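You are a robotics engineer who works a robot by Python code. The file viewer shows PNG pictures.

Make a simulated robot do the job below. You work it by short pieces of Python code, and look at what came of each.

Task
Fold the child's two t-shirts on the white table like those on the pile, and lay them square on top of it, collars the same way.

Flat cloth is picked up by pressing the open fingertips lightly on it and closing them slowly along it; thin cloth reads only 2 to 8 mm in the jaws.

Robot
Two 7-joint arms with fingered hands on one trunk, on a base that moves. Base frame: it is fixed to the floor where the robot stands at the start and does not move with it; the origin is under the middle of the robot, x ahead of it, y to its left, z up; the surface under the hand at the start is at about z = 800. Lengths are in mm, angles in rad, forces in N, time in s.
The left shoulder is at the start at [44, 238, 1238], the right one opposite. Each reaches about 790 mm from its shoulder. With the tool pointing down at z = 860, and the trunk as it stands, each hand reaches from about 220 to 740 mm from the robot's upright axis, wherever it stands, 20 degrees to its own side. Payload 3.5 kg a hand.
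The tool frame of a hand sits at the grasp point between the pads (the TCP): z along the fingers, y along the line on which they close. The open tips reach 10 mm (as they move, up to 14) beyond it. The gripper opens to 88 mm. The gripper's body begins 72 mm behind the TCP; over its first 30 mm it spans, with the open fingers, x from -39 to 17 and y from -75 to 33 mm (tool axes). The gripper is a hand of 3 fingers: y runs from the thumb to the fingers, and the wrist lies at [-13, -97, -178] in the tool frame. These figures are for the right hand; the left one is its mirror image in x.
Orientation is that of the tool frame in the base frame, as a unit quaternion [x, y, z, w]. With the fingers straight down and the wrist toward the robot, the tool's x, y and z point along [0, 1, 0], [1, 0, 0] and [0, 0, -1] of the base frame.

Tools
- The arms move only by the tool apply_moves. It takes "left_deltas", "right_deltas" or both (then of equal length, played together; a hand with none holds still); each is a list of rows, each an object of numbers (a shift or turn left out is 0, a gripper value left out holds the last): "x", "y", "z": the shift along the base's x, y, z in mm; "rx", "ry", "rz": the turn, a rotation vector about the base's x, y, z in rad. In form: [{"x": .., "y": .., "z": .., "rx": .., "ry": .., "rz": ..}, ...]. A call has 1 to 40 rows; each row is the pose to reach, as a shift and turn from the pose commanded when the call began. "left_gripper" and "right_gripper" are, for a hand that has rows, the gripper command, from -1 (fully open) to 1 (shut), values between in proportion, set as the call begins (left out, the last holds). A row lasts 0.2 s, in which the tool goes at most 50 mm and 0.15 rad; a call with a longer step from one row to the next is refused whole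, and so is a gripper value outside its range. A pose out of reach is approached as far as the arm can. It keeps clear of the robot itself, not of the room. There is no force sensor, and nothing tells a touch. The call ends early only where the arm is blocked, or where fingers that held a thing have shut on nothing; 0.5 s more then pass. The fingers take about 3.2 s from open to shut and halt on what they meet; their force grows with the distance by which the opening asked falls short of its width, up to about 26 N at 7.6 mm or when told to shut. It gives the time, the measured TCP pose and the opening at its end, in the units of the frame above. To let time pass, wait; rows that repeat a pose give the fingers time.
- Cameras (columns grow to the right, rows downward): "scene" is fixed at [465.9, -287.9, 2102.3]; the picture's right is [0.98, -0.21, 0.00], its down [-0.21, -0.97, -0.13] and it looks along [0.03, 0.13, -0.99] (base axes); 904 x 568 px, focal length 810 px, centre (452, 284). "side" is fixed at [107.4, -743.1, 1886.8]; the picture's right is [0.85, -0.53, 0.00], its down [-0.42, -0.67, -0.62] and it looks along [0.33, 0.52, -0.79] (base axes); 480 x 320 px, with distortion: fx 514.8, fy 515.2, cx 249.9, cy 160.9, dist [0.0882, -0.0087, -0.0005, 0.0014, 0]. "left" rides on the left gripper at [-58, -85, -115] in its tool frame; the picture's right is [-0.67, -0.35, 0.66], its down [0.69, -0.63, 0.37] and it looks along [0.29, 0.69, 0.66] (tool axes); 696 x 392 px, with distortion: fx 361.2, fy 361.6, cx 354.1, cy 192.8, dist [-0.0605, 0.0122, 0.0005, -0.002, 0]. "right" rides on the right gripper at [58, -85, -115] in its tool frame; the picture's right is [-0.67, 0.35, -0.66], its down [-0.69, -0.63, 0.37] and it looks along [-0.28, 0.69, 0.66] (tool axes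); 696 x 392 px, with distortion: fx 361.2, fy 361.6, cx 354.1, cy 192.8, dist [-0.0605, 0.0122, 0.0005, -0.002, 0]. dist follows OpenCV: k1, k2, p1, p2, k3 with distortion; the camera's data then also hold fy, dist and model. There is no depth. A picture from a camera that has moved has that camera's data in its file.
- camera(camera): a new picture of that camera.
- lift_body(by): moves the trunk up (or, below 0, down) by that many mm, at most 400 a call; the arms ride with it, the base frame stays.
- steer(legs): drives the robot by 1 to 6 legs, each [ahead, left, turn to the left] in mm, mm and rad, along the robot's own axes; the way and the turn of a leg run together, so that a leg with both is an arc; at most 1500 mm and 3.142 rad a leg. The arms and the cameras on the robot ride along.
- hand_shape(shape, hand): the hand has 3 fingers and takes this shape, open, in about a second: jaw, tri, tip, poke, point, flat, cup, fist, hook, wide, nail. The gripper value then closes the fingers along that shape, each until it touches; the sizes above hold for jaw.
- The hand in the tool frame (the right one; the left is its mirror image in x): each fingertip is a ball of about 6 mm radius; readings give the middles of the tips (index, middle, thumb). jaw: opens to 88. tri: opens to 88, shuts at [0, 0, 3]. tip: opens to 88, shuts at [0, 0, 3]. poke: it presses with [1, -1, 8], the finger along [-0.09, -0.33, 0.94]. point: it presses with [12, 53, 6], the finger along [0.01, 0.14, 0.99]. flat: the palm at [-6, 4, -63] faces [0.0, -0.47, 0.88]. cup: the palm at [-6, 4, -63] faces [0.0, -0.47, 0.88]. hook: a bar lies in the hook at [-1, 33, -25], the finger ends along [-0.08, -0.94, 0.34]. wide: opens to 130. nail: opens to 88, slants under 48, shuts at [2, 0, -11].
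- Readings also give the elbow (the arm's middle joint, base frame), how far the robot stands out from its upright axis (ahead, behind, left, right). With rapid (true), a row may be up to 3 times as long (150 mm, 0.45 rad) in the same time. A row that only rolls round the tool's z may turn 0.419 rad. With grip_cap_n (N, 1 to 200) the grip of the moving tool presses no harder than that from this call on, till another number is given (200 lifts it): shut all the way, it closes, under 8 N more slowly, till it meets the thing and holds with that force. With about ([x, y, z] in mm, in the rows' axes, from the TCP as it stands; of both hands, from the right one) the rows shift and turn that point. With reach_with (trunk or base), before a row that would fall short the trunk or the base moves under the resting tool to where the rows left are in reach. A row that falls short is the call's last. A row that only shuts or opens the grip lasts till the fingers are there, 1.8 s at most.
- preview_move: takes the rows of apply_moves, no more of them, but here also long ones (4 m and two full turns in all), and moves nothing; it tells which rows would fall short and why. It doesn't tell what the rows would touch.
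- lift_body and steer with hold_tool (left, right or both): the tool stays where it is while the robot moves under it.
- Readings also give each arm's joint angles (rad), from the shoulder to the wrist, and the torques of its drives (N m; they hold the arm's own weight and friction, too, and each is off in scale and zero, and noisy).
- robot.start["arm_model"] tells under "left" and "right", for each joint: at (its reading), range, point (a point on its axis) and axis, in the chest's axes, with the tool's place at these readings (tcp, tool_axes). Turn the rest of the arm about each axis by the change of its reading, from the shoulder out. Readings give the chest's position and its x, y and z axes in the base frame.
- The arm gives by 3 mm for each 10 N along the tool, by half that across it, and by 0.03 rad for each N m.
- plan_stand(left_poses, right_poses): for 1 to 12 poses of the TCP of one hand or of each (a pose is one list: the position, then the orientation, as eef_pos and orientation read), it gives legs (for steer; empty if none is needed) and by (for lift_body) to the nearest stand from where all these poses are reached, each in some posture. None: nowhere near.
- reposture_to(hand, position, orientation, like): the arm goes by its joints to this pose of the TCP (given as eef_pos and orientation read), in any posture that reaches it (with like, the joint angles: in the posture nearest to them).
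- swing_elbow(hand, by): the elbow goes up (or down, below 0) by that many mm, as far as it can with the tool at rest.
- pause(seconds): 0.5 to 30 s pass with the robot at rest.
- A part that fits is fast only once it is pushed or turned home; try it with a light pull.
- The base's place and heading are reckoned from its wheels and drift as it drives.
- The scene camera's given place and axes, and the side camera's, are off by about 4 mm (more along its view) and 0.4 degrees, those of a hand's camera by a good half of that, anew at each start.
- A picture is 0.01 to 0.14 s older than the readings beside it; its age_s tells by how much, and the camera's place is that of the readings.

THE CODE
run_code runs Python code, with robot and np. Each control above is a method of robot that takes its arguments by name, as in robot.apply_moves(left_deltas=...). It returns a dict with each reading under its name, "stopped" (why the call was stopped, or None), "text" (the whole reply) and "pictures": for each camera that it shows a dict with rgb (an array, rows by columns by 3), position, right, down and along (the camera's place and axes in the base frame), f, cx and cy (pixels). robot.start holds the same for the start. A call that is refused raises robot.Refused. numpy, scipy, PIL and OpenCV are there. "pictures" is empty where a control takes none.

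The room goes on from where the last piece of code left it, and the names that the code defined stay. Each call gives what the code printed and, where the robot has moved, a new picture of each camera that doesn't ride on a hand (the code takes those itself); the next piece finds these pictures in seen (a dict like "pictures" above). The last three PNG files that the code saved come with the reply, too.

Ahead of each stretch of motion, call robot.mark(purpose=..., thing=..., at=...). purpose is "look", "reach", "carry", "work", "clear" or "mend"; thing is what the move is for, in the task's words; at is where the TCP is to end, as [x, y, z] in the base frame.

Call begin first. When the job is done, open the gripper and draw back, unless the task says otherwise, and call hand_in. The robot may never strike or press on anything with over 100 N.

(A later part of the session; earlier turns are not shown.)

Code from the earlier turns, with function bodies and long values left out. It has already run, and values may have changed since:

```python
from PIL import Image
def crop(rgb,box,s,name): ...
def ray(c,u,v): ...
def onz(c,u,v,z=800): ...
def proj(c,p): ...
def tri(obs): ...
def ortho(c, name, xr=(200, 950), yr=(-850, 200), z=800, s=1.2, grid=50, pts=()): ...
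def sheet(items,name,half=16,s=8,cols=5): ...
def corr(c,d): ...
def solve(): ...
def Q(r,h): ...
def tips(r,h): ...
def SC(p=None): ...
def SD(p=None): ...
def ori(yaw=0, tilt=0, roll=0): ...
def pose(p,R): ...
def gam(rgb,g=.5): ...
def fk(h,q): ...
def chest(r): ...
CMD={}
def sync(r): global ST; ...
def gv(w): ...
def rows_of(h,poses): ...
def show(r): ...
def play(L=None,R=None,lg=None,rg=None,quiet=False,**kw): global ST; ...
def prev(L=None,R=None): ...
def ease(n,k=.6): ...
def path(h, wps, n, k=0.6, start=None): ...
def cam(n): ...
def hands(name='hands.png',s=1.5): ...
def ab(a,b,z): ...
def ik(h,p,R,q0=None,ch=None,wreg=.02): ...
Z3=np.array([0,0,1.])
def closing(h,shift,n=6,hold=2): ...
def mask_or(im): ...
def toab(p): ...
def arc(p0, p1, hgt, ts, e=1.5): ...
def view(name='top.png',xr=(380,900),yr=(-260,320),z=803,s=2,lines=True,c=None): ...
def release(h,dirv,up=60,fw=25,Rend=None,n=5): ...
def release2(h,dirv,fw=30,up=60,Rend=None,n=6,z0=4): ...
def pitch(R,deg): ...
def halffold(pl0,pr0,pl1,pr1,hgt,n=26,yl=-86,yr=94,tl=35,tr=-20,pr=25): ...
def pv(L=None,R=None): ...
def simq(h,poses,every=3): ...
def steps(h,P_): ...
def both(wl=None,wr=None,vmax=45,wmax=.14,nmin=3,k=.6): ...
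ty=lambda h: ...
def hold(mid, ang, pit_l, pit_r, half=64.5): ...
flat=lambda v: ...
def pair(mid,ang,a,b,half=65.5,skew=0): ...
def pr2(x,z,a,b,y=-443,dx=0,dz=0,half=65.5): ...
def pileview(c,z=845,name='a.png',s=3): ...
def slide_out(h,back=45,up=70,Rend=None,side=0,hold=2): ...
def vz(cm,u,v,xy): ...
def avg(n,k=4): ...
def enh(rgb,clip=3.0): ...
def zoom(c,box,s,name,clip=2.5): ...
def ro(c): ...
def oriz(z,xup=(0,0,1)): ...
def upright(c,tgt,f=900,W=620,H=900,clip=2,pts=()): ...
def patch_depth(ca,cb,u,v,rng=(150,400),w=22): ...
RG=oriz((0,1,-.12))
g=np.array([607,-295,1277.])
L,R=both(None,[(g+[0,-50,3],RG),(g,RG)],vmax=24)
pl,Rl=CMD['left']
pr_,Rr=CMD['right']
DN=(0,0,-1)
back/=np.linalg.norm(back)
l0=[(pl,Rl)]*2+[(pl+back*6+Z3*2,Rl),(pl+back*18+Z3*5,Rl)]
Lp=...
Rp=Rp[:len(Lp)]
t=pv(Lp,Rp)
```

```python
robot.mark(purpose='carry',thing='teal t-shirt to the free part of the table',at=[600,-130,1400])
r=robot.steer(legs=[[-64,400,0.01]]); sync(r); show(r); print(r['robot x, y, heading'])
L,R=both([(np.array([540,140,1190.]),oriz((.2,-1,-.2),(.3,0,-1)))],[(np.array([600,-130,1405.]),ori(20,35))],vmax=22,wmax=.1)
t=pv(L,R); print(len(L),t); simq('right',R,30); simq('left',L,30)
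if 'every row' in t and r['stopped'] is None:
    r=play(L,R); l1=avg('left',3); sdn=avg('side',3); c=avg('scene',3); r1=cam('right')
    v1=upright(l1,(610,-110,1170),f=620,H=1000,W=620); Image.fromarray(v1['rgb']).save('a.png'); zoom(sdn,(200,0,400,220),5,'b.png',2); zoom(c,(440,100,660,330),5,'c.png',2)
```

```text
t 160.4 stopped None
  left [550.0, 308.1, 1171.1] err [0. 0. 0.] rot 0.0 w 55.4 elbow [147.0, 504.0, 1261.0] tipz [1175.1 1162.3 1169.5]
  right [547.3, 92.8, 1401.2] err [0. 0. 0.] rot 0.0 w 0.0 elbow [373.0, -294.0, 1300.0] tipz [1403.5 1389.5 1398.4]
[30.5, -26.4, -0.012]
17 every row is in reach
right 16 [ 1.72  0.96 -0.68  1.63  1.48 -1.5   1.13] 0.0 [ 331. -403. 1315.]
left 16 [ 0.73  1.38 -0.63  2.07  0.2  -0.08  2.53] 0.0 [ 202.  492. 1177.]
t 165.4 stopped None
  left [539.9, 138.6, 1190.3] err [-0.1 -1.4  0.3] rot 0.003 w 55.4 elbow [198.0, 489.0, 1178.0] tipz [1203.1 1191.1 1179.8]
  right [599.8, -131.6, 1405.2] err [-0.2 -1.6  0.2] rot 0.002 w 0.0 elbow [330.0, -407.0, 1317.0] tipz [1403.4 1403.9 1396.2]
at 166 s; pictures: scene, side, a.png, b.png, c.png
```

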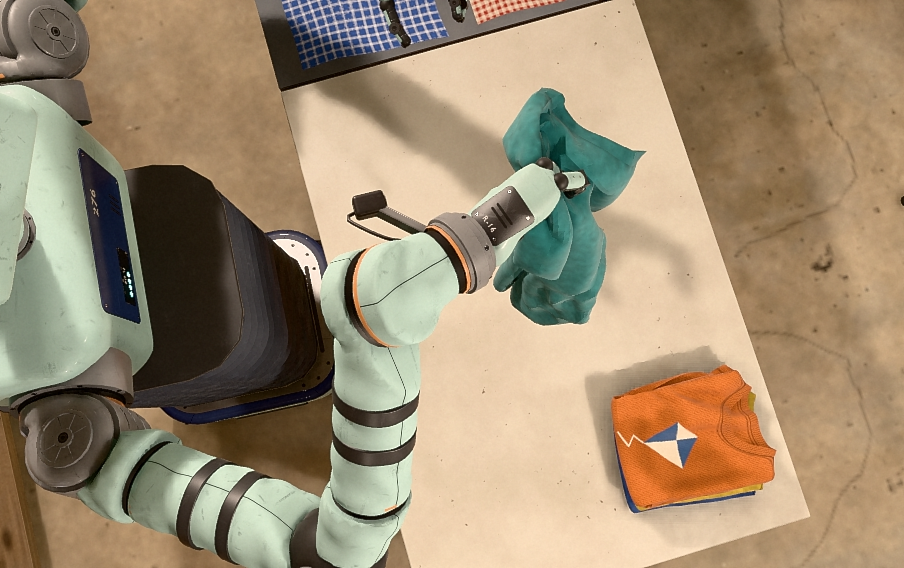

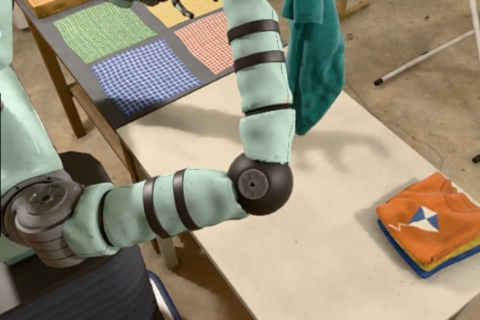

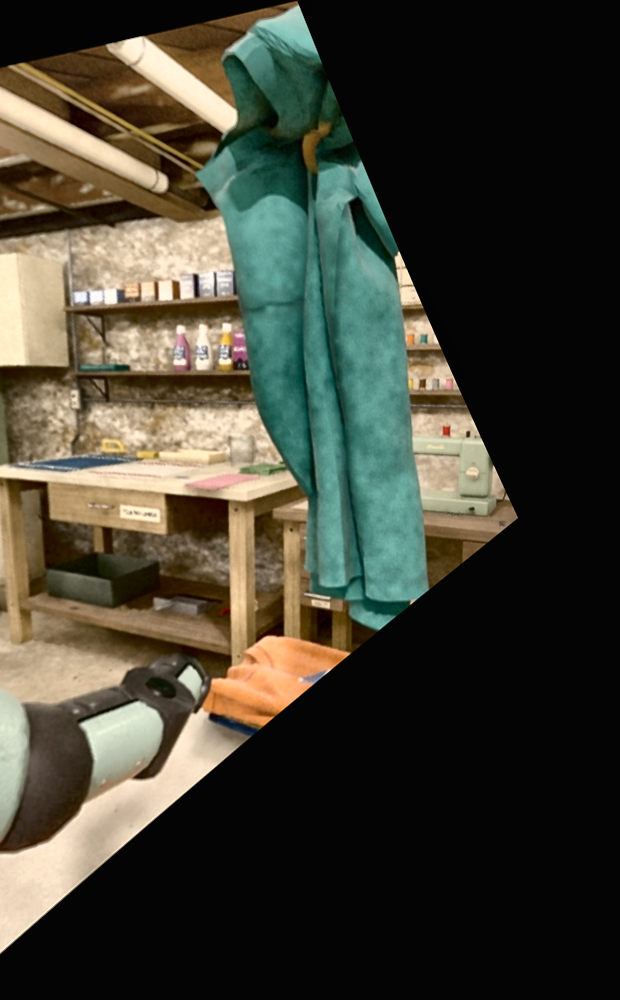

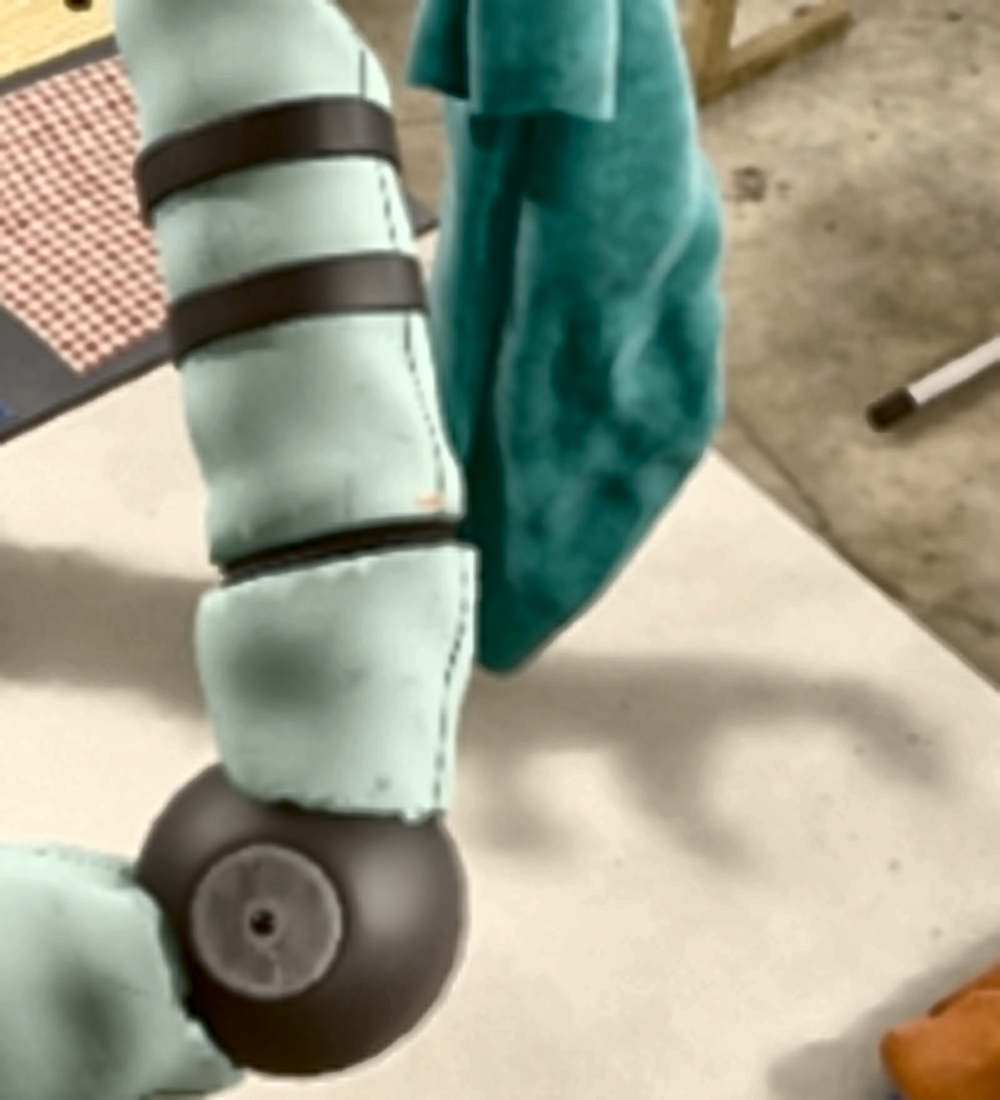

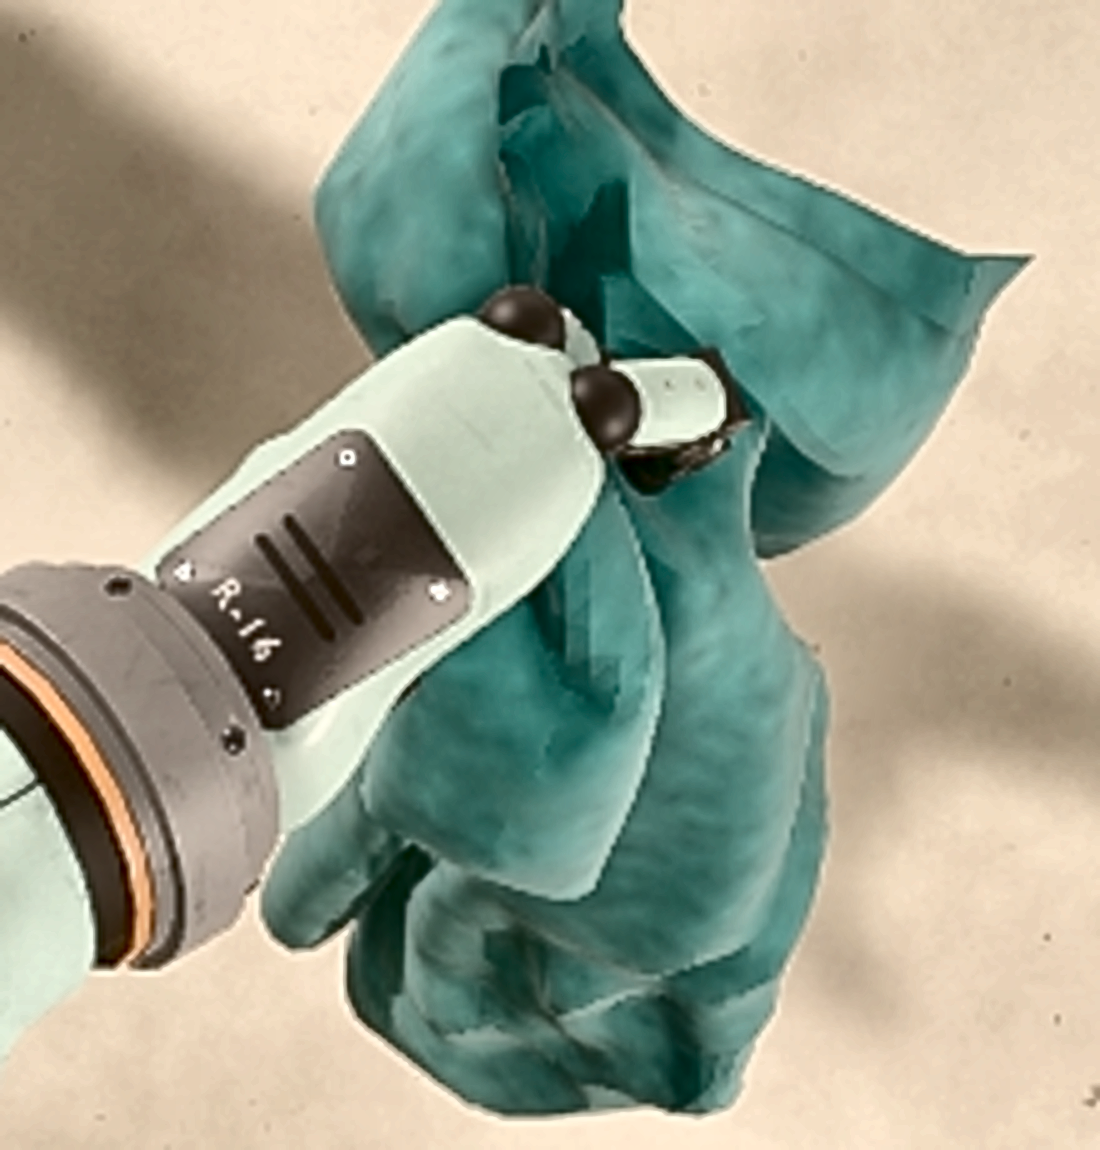

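```python
OFF=np.zeros(3)
print('N2',tri([(v1,198,175),(c,646,151.6)]))
l_prev=l1; vprev=v1
robot.mark(purpose='reach',thing='teal t-shirt, second shoulder seam',at=[600,-50,1210])
L,R=both([(np.array([565,95,1215.]),oriz((.15,-1,-.1),(.2,0,-1)))],[(np.array([605,-125,1410.]),ori(95,35))],vmax=22,wmax=.11)
t=pv(L,R); print(len(L),t); simq('right',R,30)
if 'every row' in t:
    r=play(L,R); l1=avg('left',3); sdn=avg('side',3); c=avg('scene',3); r1=cam('right')
    v1=upright(l1,(615,-80,1230),f=620,H=1000,W=620); Image.fromarray(v1['rgb']).save('a.png'); zoom(sdn,(200,0,400,220),5,'b.png',2); zoom(c,(440,50,680,300),4.5,'c.png',2)
```

```text
N2 (array([ 689.83607217, -106.72513414, 1370.25875981]), [array([-1.9, -1. ]), array([-0.7,  1.2])])
16 right hand would fall short: row 14, 15, 16 (row 14: the arm is stretched; short by 1.0 mm and 0.052 rad
right 15 [ 1.98  0.56 -0.41  0.19  2.83 -2.23 -0.3 ] 22.0 [ 352. -281. 1364.]
at 166 s; pictures: scene, side
```

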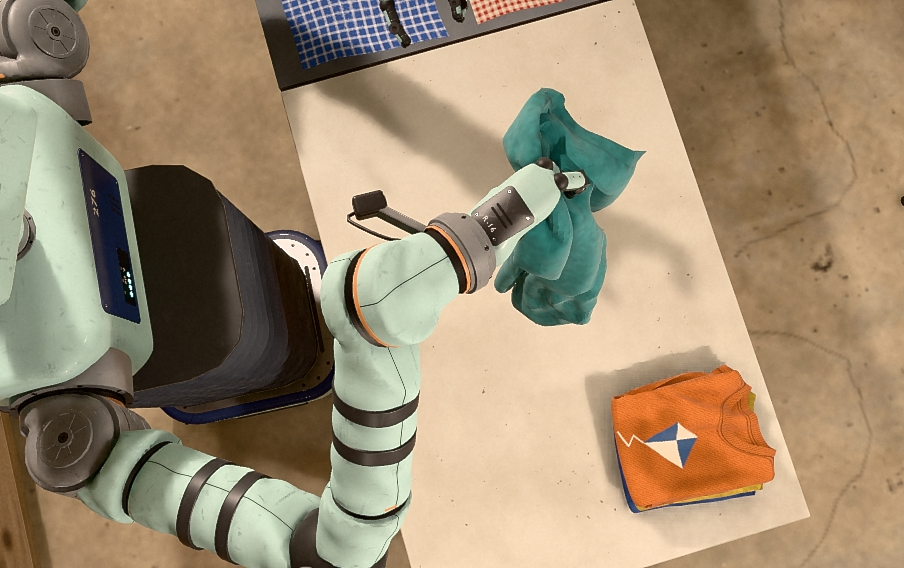

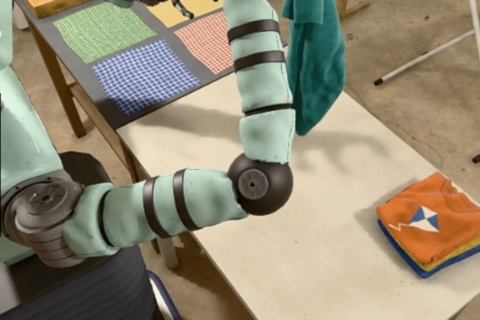

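```python
L,R=both([(np.array([520,105,1235.]),oriz((.15,-1,-.1),(.2,0,-1)))],[(np.array([560,-130,1390.]),ori(92,38))],vmax=22,wmax=.11)
t=pv(L,R); print(len(L),t); simq('right',R,30); simq('left',L,30)
if 'every row' in t:
    r=play(L,R); l1=avg('left',3); sdn=avg('side',3); c=avg('scene',3); r1=cam('right')
    v1=upright(l1,(570,-80,1230),f=700,H=1000,W=620); Image.fromarray(v1['rgb']).save('a.png'); zoom(sdn,(180,0,380,220),5,'b.png',2); zoom(c,(400,40,640,290),4.5,'c.png',2)
```

```text
16 every row is in reach
right 15 [ 1.65  0.69 -0.28  0.87  2.72 -1.96 -0.12] 0.0 [ 366. -348. 1281.]
left 15 [ 0.83  1.38 -0.63  2.17  0.42 -0.21  2.58] 0.0 [ 214.  485. 1191.]
t 170.2 stopped None
  left [520.5, 104.1, 1235.0] err [ 0.5 -0.9  0. ] rot 0.009 w 55.4 elbow [212.0, 484.0, 1191.0] tipz [1245.5 1232.6 1227.7]
  right [559.4, -131.1, 1390.1] err [-0.6 -1.1  0.1] rot 0.003 w 0.0 elbow [365.0, -351.0, 1280.0] tipz [1389.7 1387.6 1379.6]
at 170 s; pictures: scene, side, a.png, b.png, c.png
```

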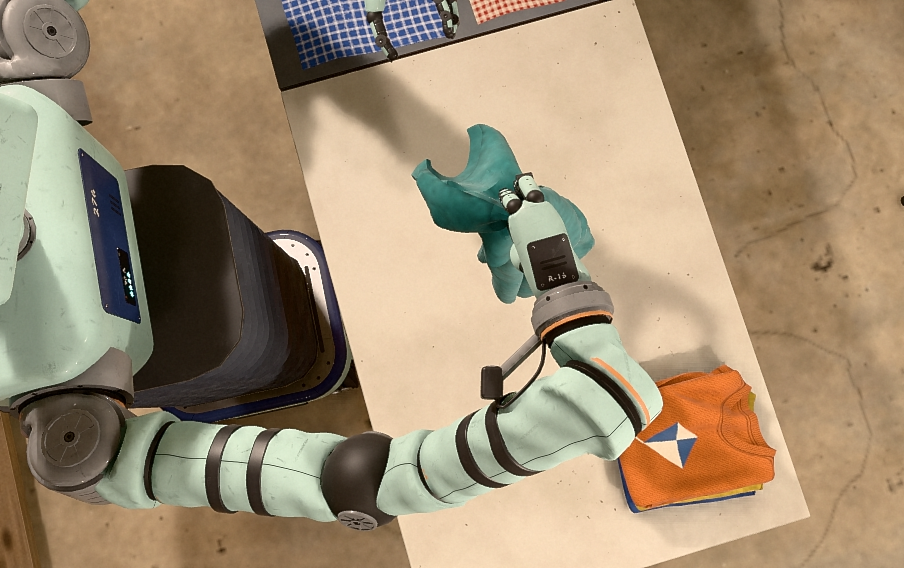

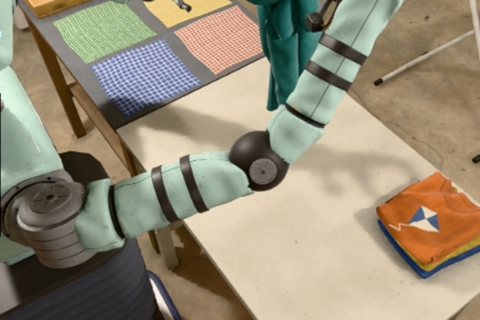

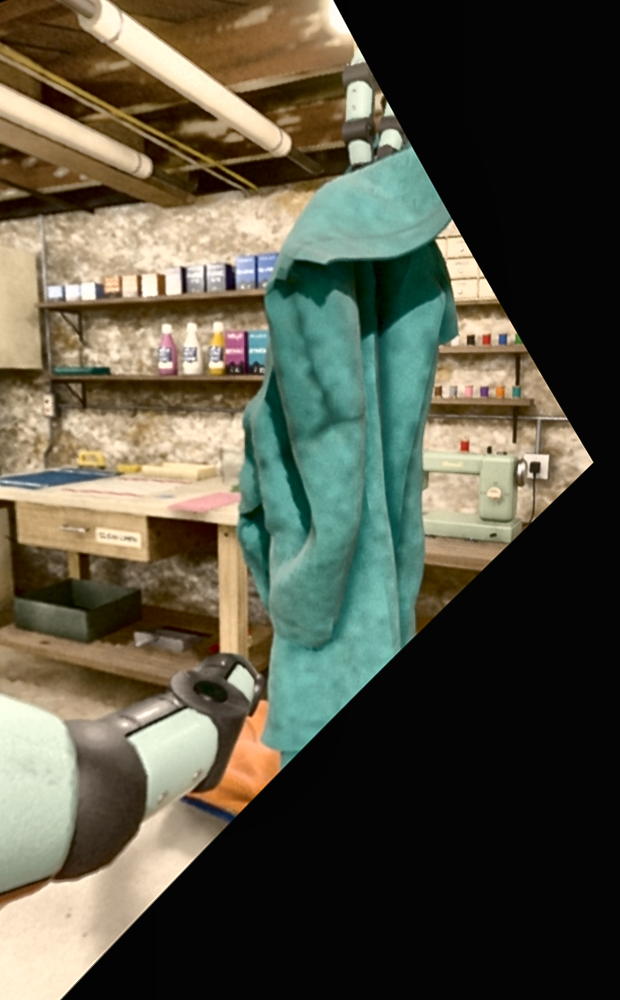

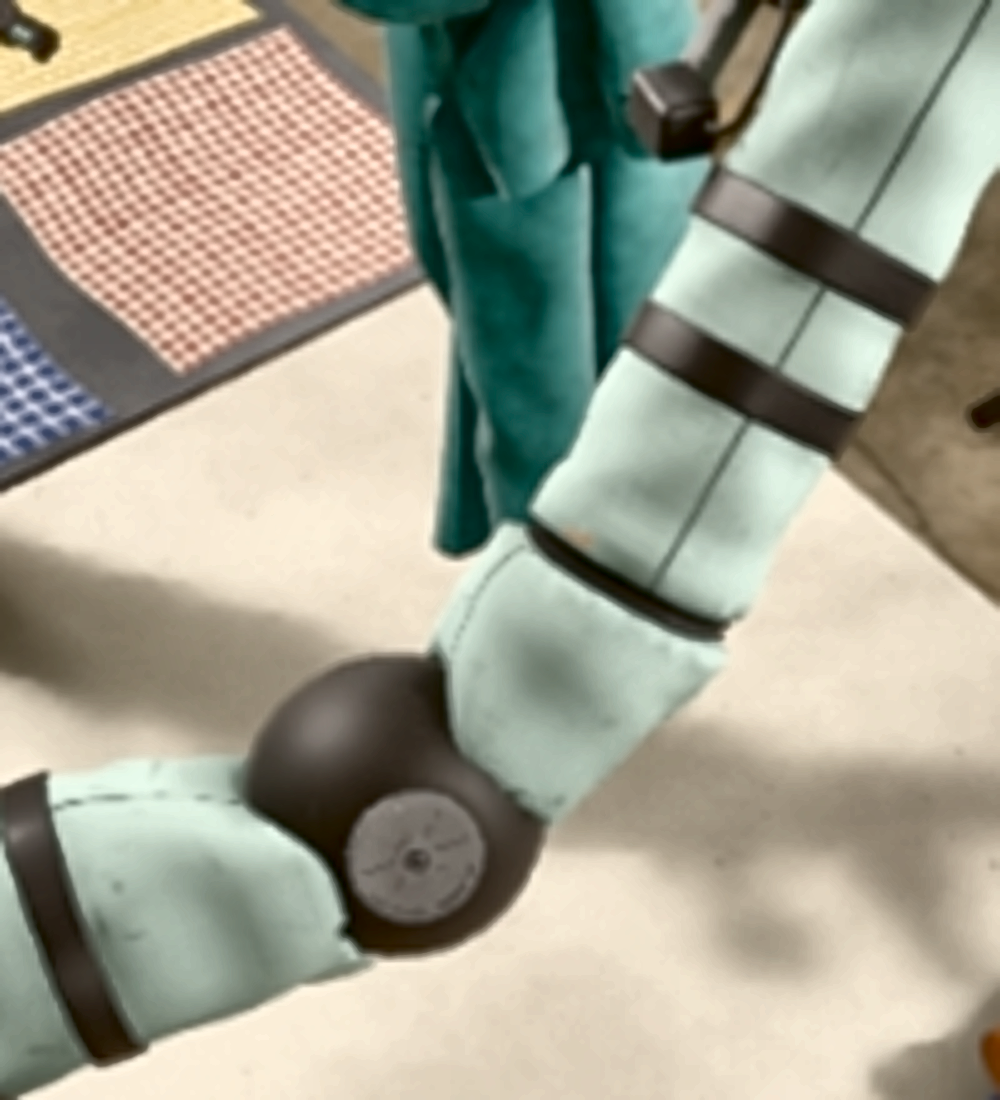

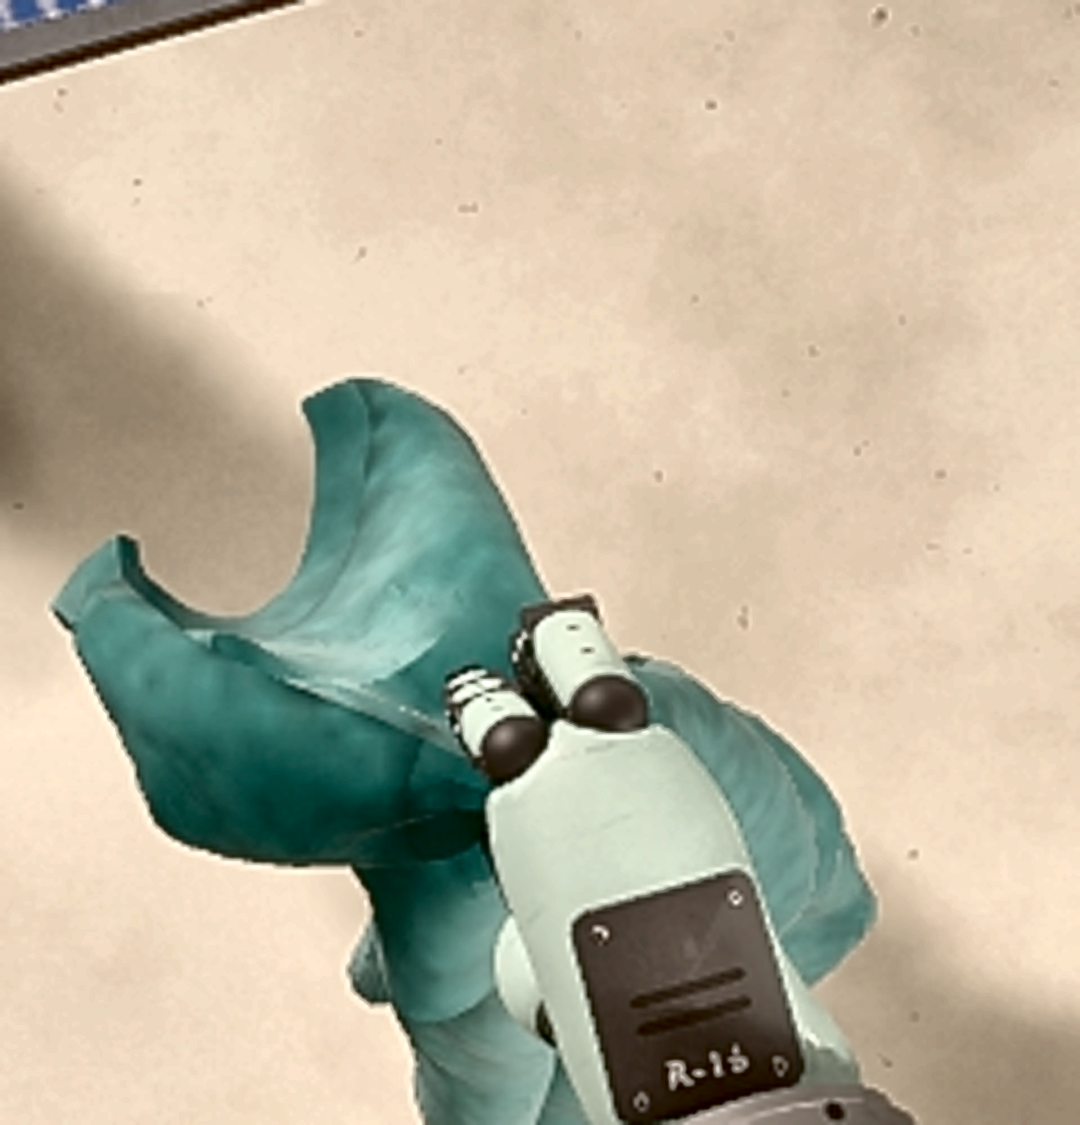

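```python
n2,e=tri([(v1,292,261),(c,467.8,129.6)]); print(n2,e)
o,d=ray(v1,327,425)
for y in (-50,-65,-80): print(o+d*(y-o[1])/d[1])
va=v1; la=l1
S2=o+d*(-66-o[1])/d[1]
RG=oriz((.1,-1,-.05),(.05,0,-1))
L,R=both([(S2+[-8,62,-22],RG)],None,vmax=24)
t=pv(L,None); print(len(L),t)
if 'every row' in t:
    r=play(L,None); l1=avg('left',3)
    vb=upright(l1,S2,f=700,H=900,W=600); va2=upright(la,S2,f=1200,H=900,W=600)
    Image.fromarray(np.hstack([va2['rgb'],vb['rgb']])).save('a.png')
    for v in (380,450,520,590):
        print(v,[patch_depth(vb,va2,u,v,rng=(150,280),w=24) for u in (240,280,320,360)])
```

```text
[ 542.72086969  -31.7211321  1326.26893364] [array([16.4,  4.6]), array([ 4.2, -4.7])]
[ 544.75139394  -50.         1267.40919396]
[ 552.95450872  -65.         1266.2400542 ]
[ 561.15762351  -80.         1265.07091445]
7 every row is in reach
t 172.4 stopped None
  left [545.2, -5.6, 1244.5] err [-0.3 -1.6  0.3] rot 0.004 w 55.4 elbow [305.0, 413.0, 1170.0] tipz [1250.3 1236.8 1242.5]
  right [559.4, -131.6, 1390.2] err [-0.6 -1.6  0.2] rot 0.003 w 0.0 elbow [365.0, -352.0, 1279.0] tipz [1389.8 1387.7 1379.7]
380 [(array([ 592.,  -88., 1282.]), np.float64(0.59)), (array([ 559.,  -65., 1286.]), np.float64(0.96)), (array([ 552.,  -75., 1285.]), np.float64(0.97)), (array([ 560., -112., 1282.]), np.float64(0.61))]
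450 [(array([ 594.,  -90., 1258.]), np.float64(0.86)), (array([ 564.,  -71., 1264.]), np.float64(0.96)), (array([ 553.,  -77., 1264.]), np.float64(0.99)), (array([ 551.,  -96., 1262.]), np.float64(0.75))]
520 [(array([ 598.,  -94., 1231.]), np.float64(0.74)), (array([ 569.,  -78., 1240.]), np.float64(0.76)), (array([ 555.,  -79., 1242.]), np.float64(0.93)), (array([ 552.,  -99., 1238.]), np.float64(0.85))]
590 [(array([ 584.,  -76., 1214.]), np.float64(0.74)), (array([ 571.,  -81., 1215.]), np.float64(0.73)), (array([ 564.,  -94., 1212.]), np.float64(0.8)), (array([ 562., -119., 1204.]), np.float64(0.83))]
at 172 s; pictures: scene, side, a.png
```

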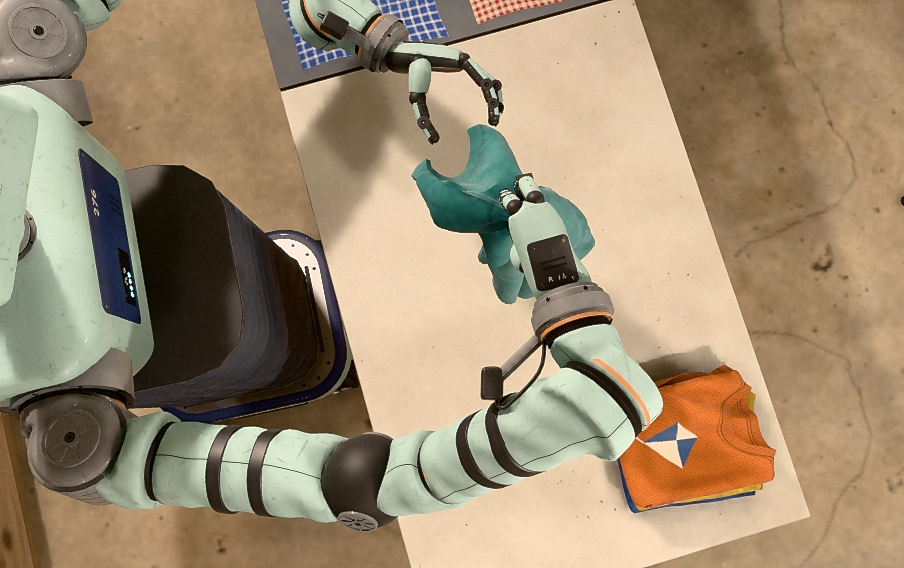

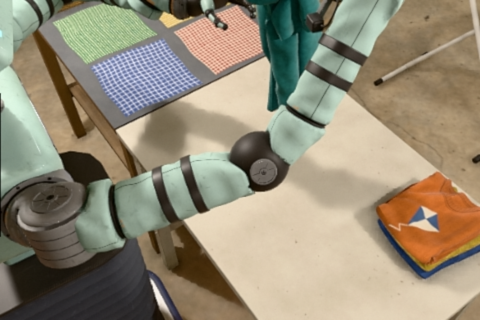

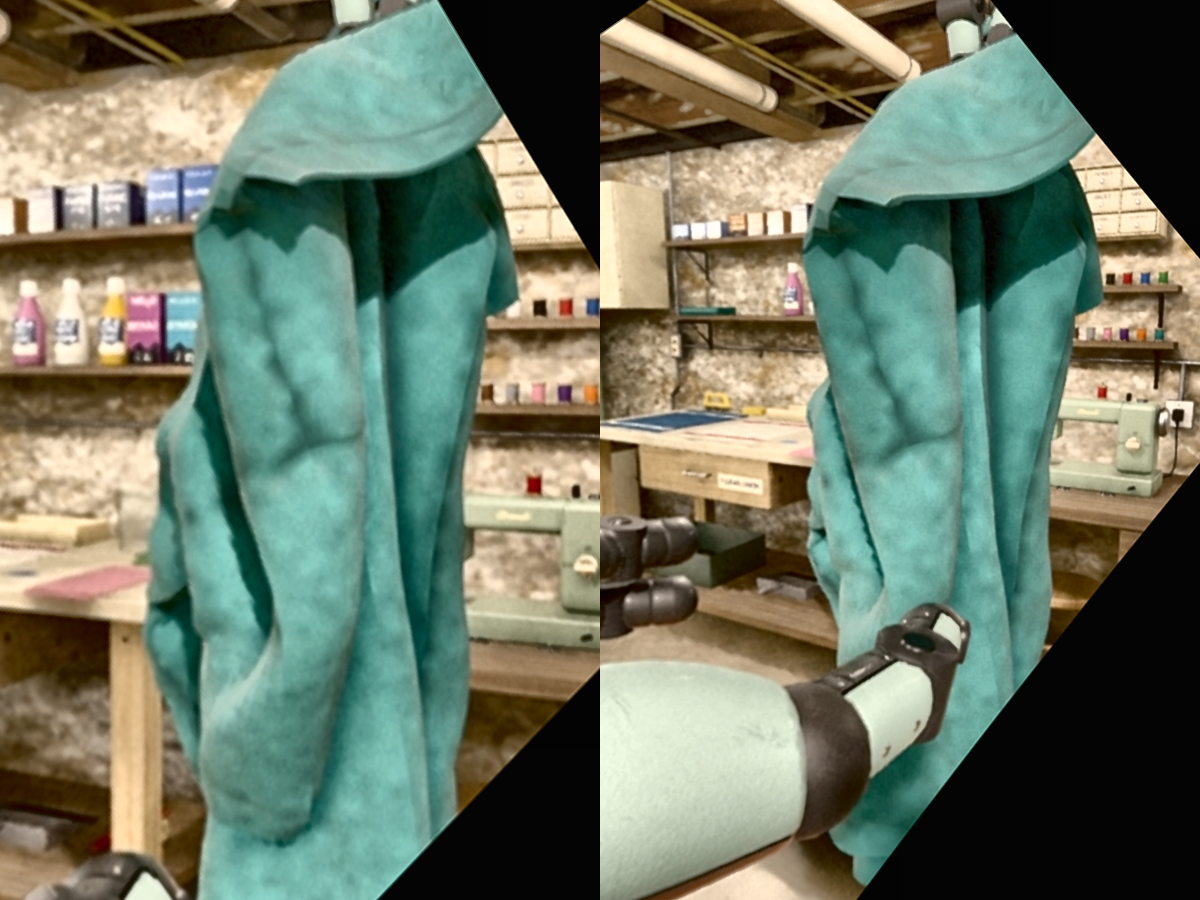

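```python
RG=oriz((.03,-1,-.05),(0,0,-1)); g=np.array([563,-88,1249.])
L,R=both([(g+[-3,40,0],RG),(g,RG)],None,vmax=18)
r=play(L,None,lg=gv(42)); l1=cam('left')
r=play([(g,RG)]*9,None,lg=1); print(r['left_fingertips'])
l2=cam('left'); Image.fromarray(np.vstack([enh(l1['rgb'],1.5),enh(l2['rgb'],1.5)])).resize((1044,1176),Image.LANCZOS).save('a.png')
```

```text
t 174.8 stopped None
  left [562.7, -89.2, 1249.6] err [-0.3 -1.2  0.6] rot 0.004 w 41.3 elbow [353.0, 345.0, 1179.0] tipz [1254.3 1240.7 1249.3]
  right [559.6, -132.3, 1390.1] err [-0.4 -2.3  0.1] rot 0.003 w 0.0 elbow [365.0, -352.0, 1280.0] tipz [1389.7 1387.6 1379.6]
t 178.9 stopped None
  left [563.2, -89.1, 1249.1] err [ 0.2 -1.1  0.1] rot 0.004 w 0.0 elbow [353.0, 345.0, 1178.0] tipz [1254.9 1239.7 1247.6]
  right [559.5, -132.3, 1390.1] err [-0.5 -2.3  0.1] rot 0.003 w 0.0 elbow [365.0, -352.0, 1280.0] tipz [1389.7 1387.6 1379.6]
[[-6.0, 1.1, 3.6], [9.2, -0.3, 4.2], [1.4, -4.8, 1.7]]
at 179 s; pictures: scene, side, a.png
```

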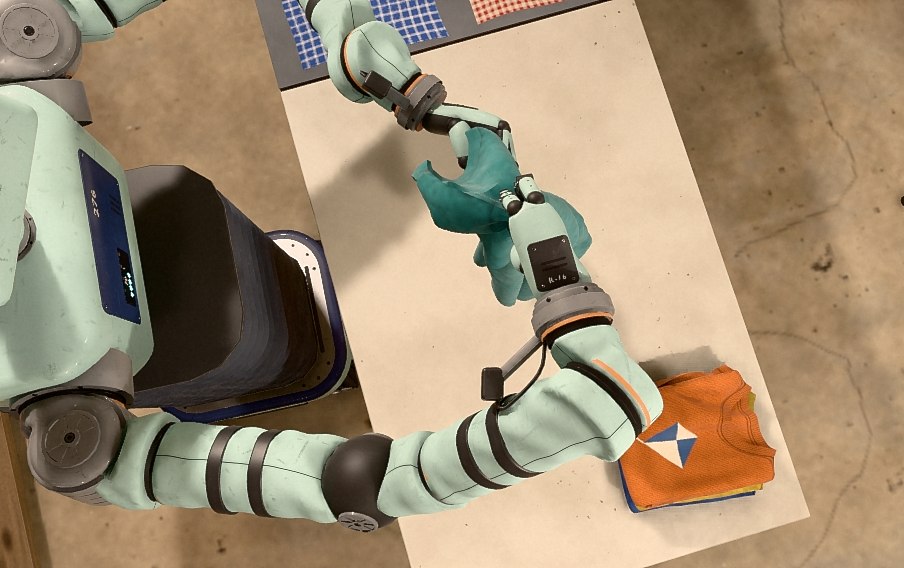

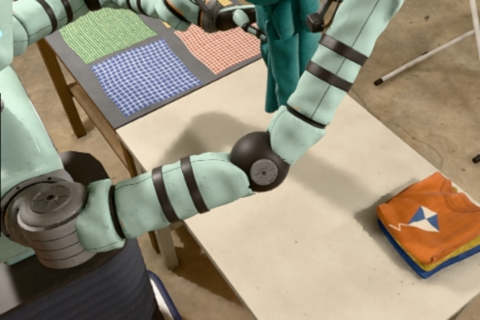

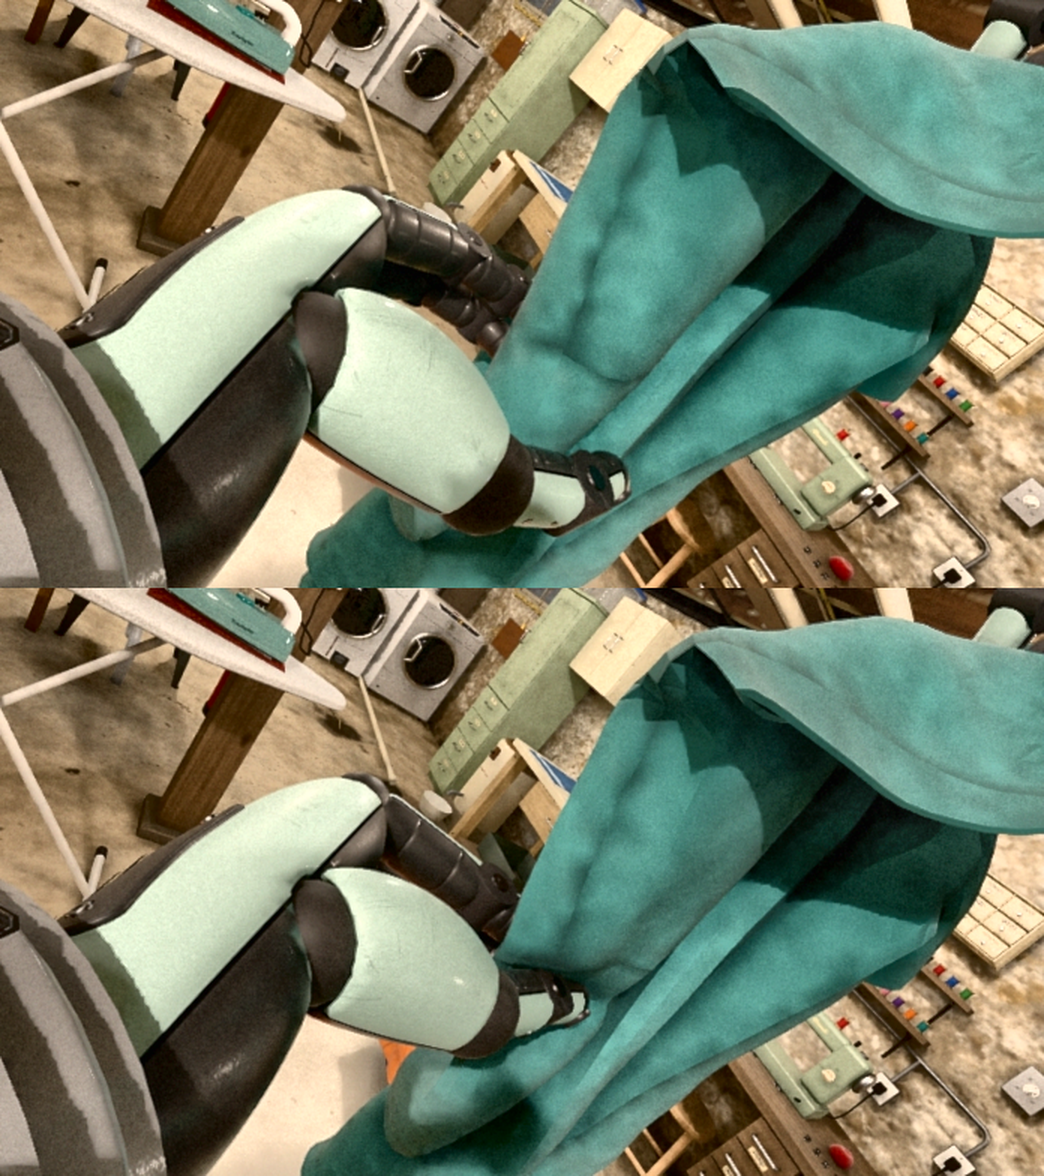

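```python
robot.mark(purpose='work',thing='teal t-shirt: take it over by the second shoulder',at=[565,10,1385])
L,R=both([(np.array([563,-30,1290.]),oriz((.15,-1,-.3),(0,0,-1))),(np.array([565,10,1385.]),oriz((.45,-.7,-.6),(0,1,-.7)))],[(np.array([560,-125,1360.]),ori(80,38))],vmax=20,wmax=.1)
t=pv(L,R); print(len(L),t); simq('left',L,30)
if 'every row' in t:
    r=play(L,R); print(r['left_fingertips']); l2,r2=hands(); c=cam('scene'); zoom(c,(380,0,660,280),4,'c.png',2)
```

```text
12 every row is in reach
left 11 [ 1.93  1.12 -1.13  1.89  1.33 -1.18  2.26] 0.0 [ 305.  372. 1361.]
t 183.0 stopped None
  left [565.0, 9.0, 1385.2] err [ 0.  -1.   0.2] rot 0.003 w 0.0 elbow [299.0, 372.0, 1367.0] tipz [1387.5 1375.9 1380.8]
  right [559.2, -126.0, 1359.8] err [-0.8 -1.  -0.2] rot 0.003 w 0.0 elbow [362.0, -375.0, 1222.0] tipz [1359.4 1357.3 1349. ]
[[-5.4, 0.0, 2.7], [9.4, 0.0, 4.2], [2.3, -4.5, 1.8]]
at 183 s; pictures: scene, side, hands.png, c.png
```

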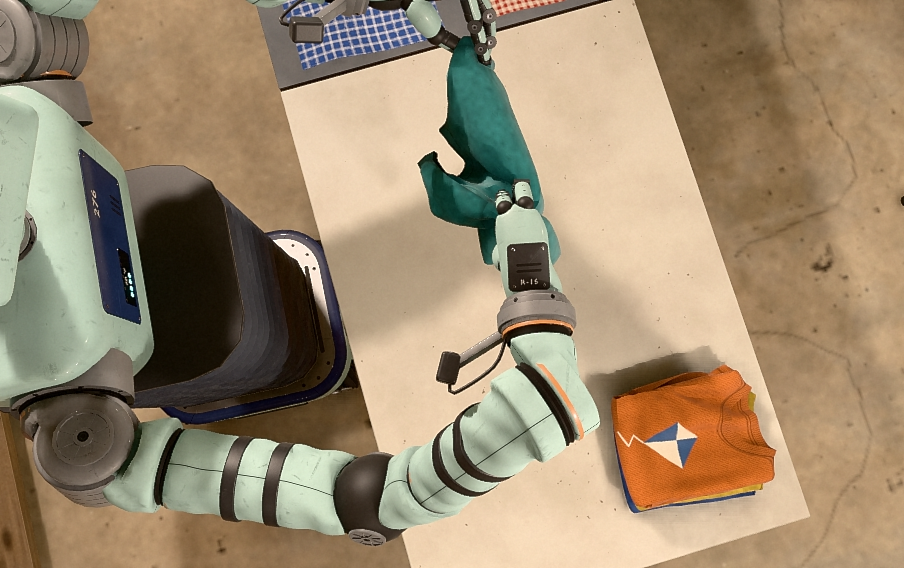

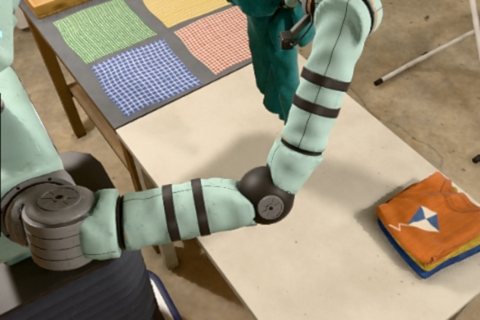

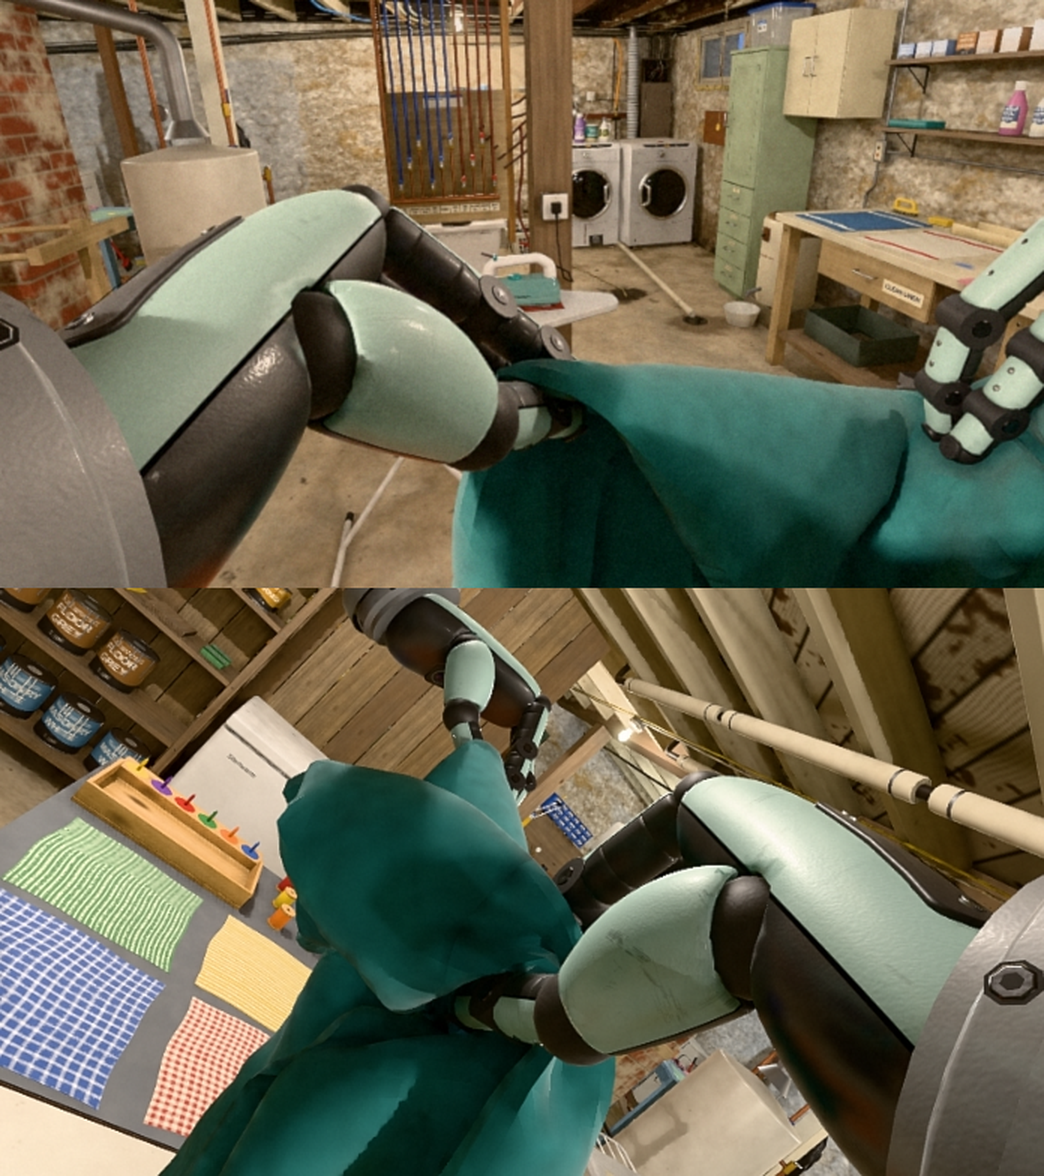

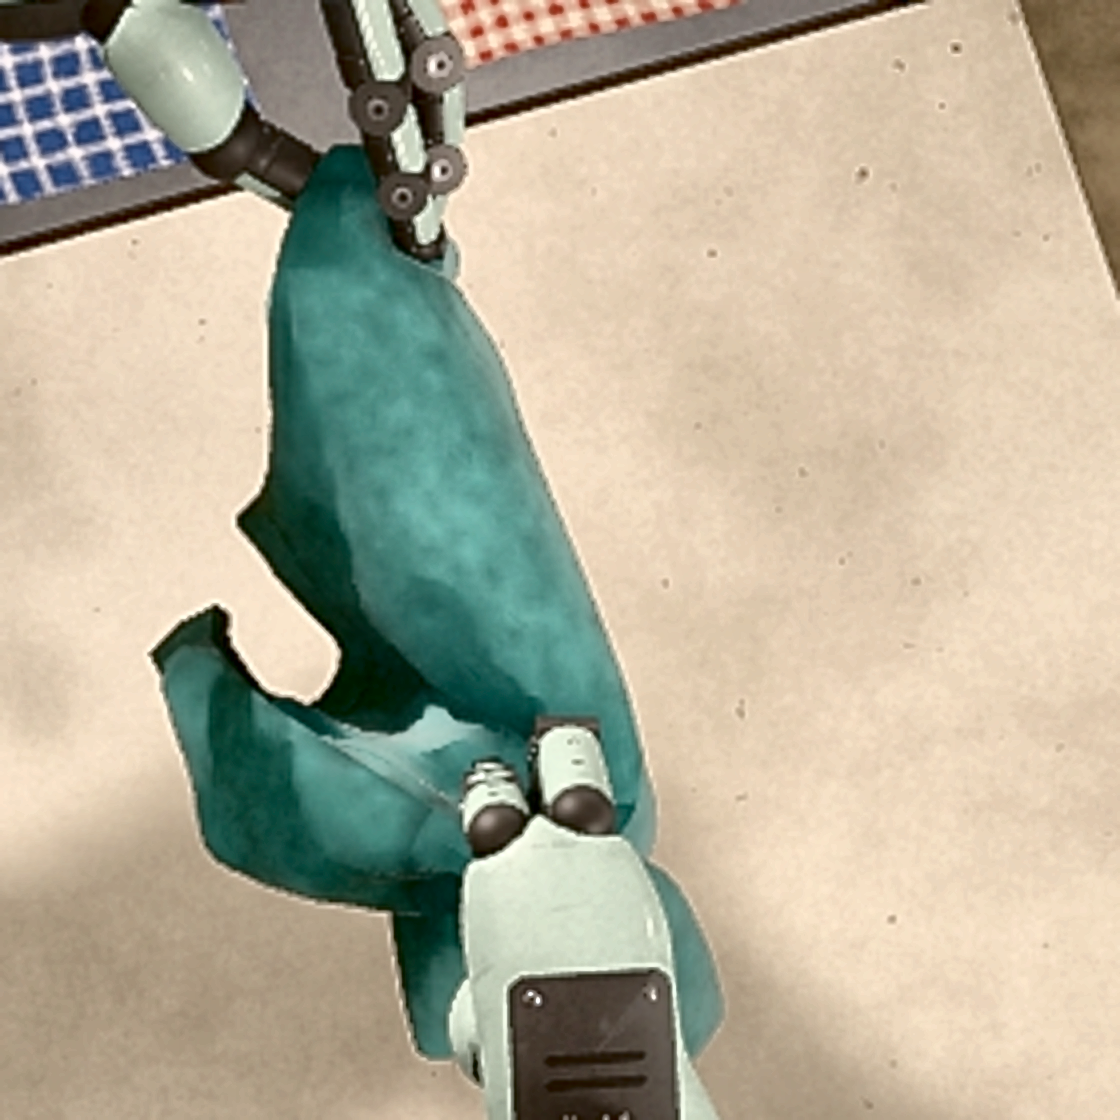

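```python
pr_,Rr=CMD['right']; bk=-Rr.apply([0,0,1])
r0=[(pr_,Rr)]*3+[(pr_+bk*5,Rr),(pr_+bk*16,Rr),(pr_+bk*30+[0,-6,0],Rr)]
RV=oriz((.15,1,-.1),(-.2,0,1))
Rp=r0+path('right',[(np.array([540,-215,1370.]),ori(65,42)),(np.array([520,-230,1140.]),RV)],16,start=r0[-1])
t=pv(None,Rp); print(t,steps('right',Rp)); simq('right',Rp,30)
robot.mark(purpose='reach',thing='teal t-shirt, first shoulder seam',at=[560,-50,1090])
if 'every row' in t:
    r=play(None,Rp,rg=gv(50)); r=robot.pause(seconds=.5); r1=avg('right',3); sdn=avg('side',3); c=avg('scene',3)
    v1=upright(r1,(570,-10,1150),f=700,H=1000,W=620); Image.fromarray(v1['rgb']).save('a.png'); zoom(sdn,(160,0,360,220),5,'b.png',2); zoom(c,(380,0,620,250),4.5,'c.png',2)
```

```text
every row is in reach (np.float64(24.616462472229852), 0.14222409903632738)
right 21 [ 0.3   0.66  0.11  2.    1.8  -0.84  0.94] 0.0 [ 159. -447.  983.]
t 189.9 stopped None
  left [565.0, 8.5, 1385.1] err [ 0.  -1.5  0.1] rot 0.003 w 0.0 elbow [299.0, 372.0, 1367.0] tipz [1387.4 1375.8 1380.7]
  right [519.2, -230.9, 1140.2] err [-0.8 -0.9  0.2] rot 0.004 w 48.9 elbow [155.0, -458.0, 989.0] tipz [1151.1 1137.1 1134. ]
at 190 s; pictures: scene, side, a.png, b.png, c.png
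```

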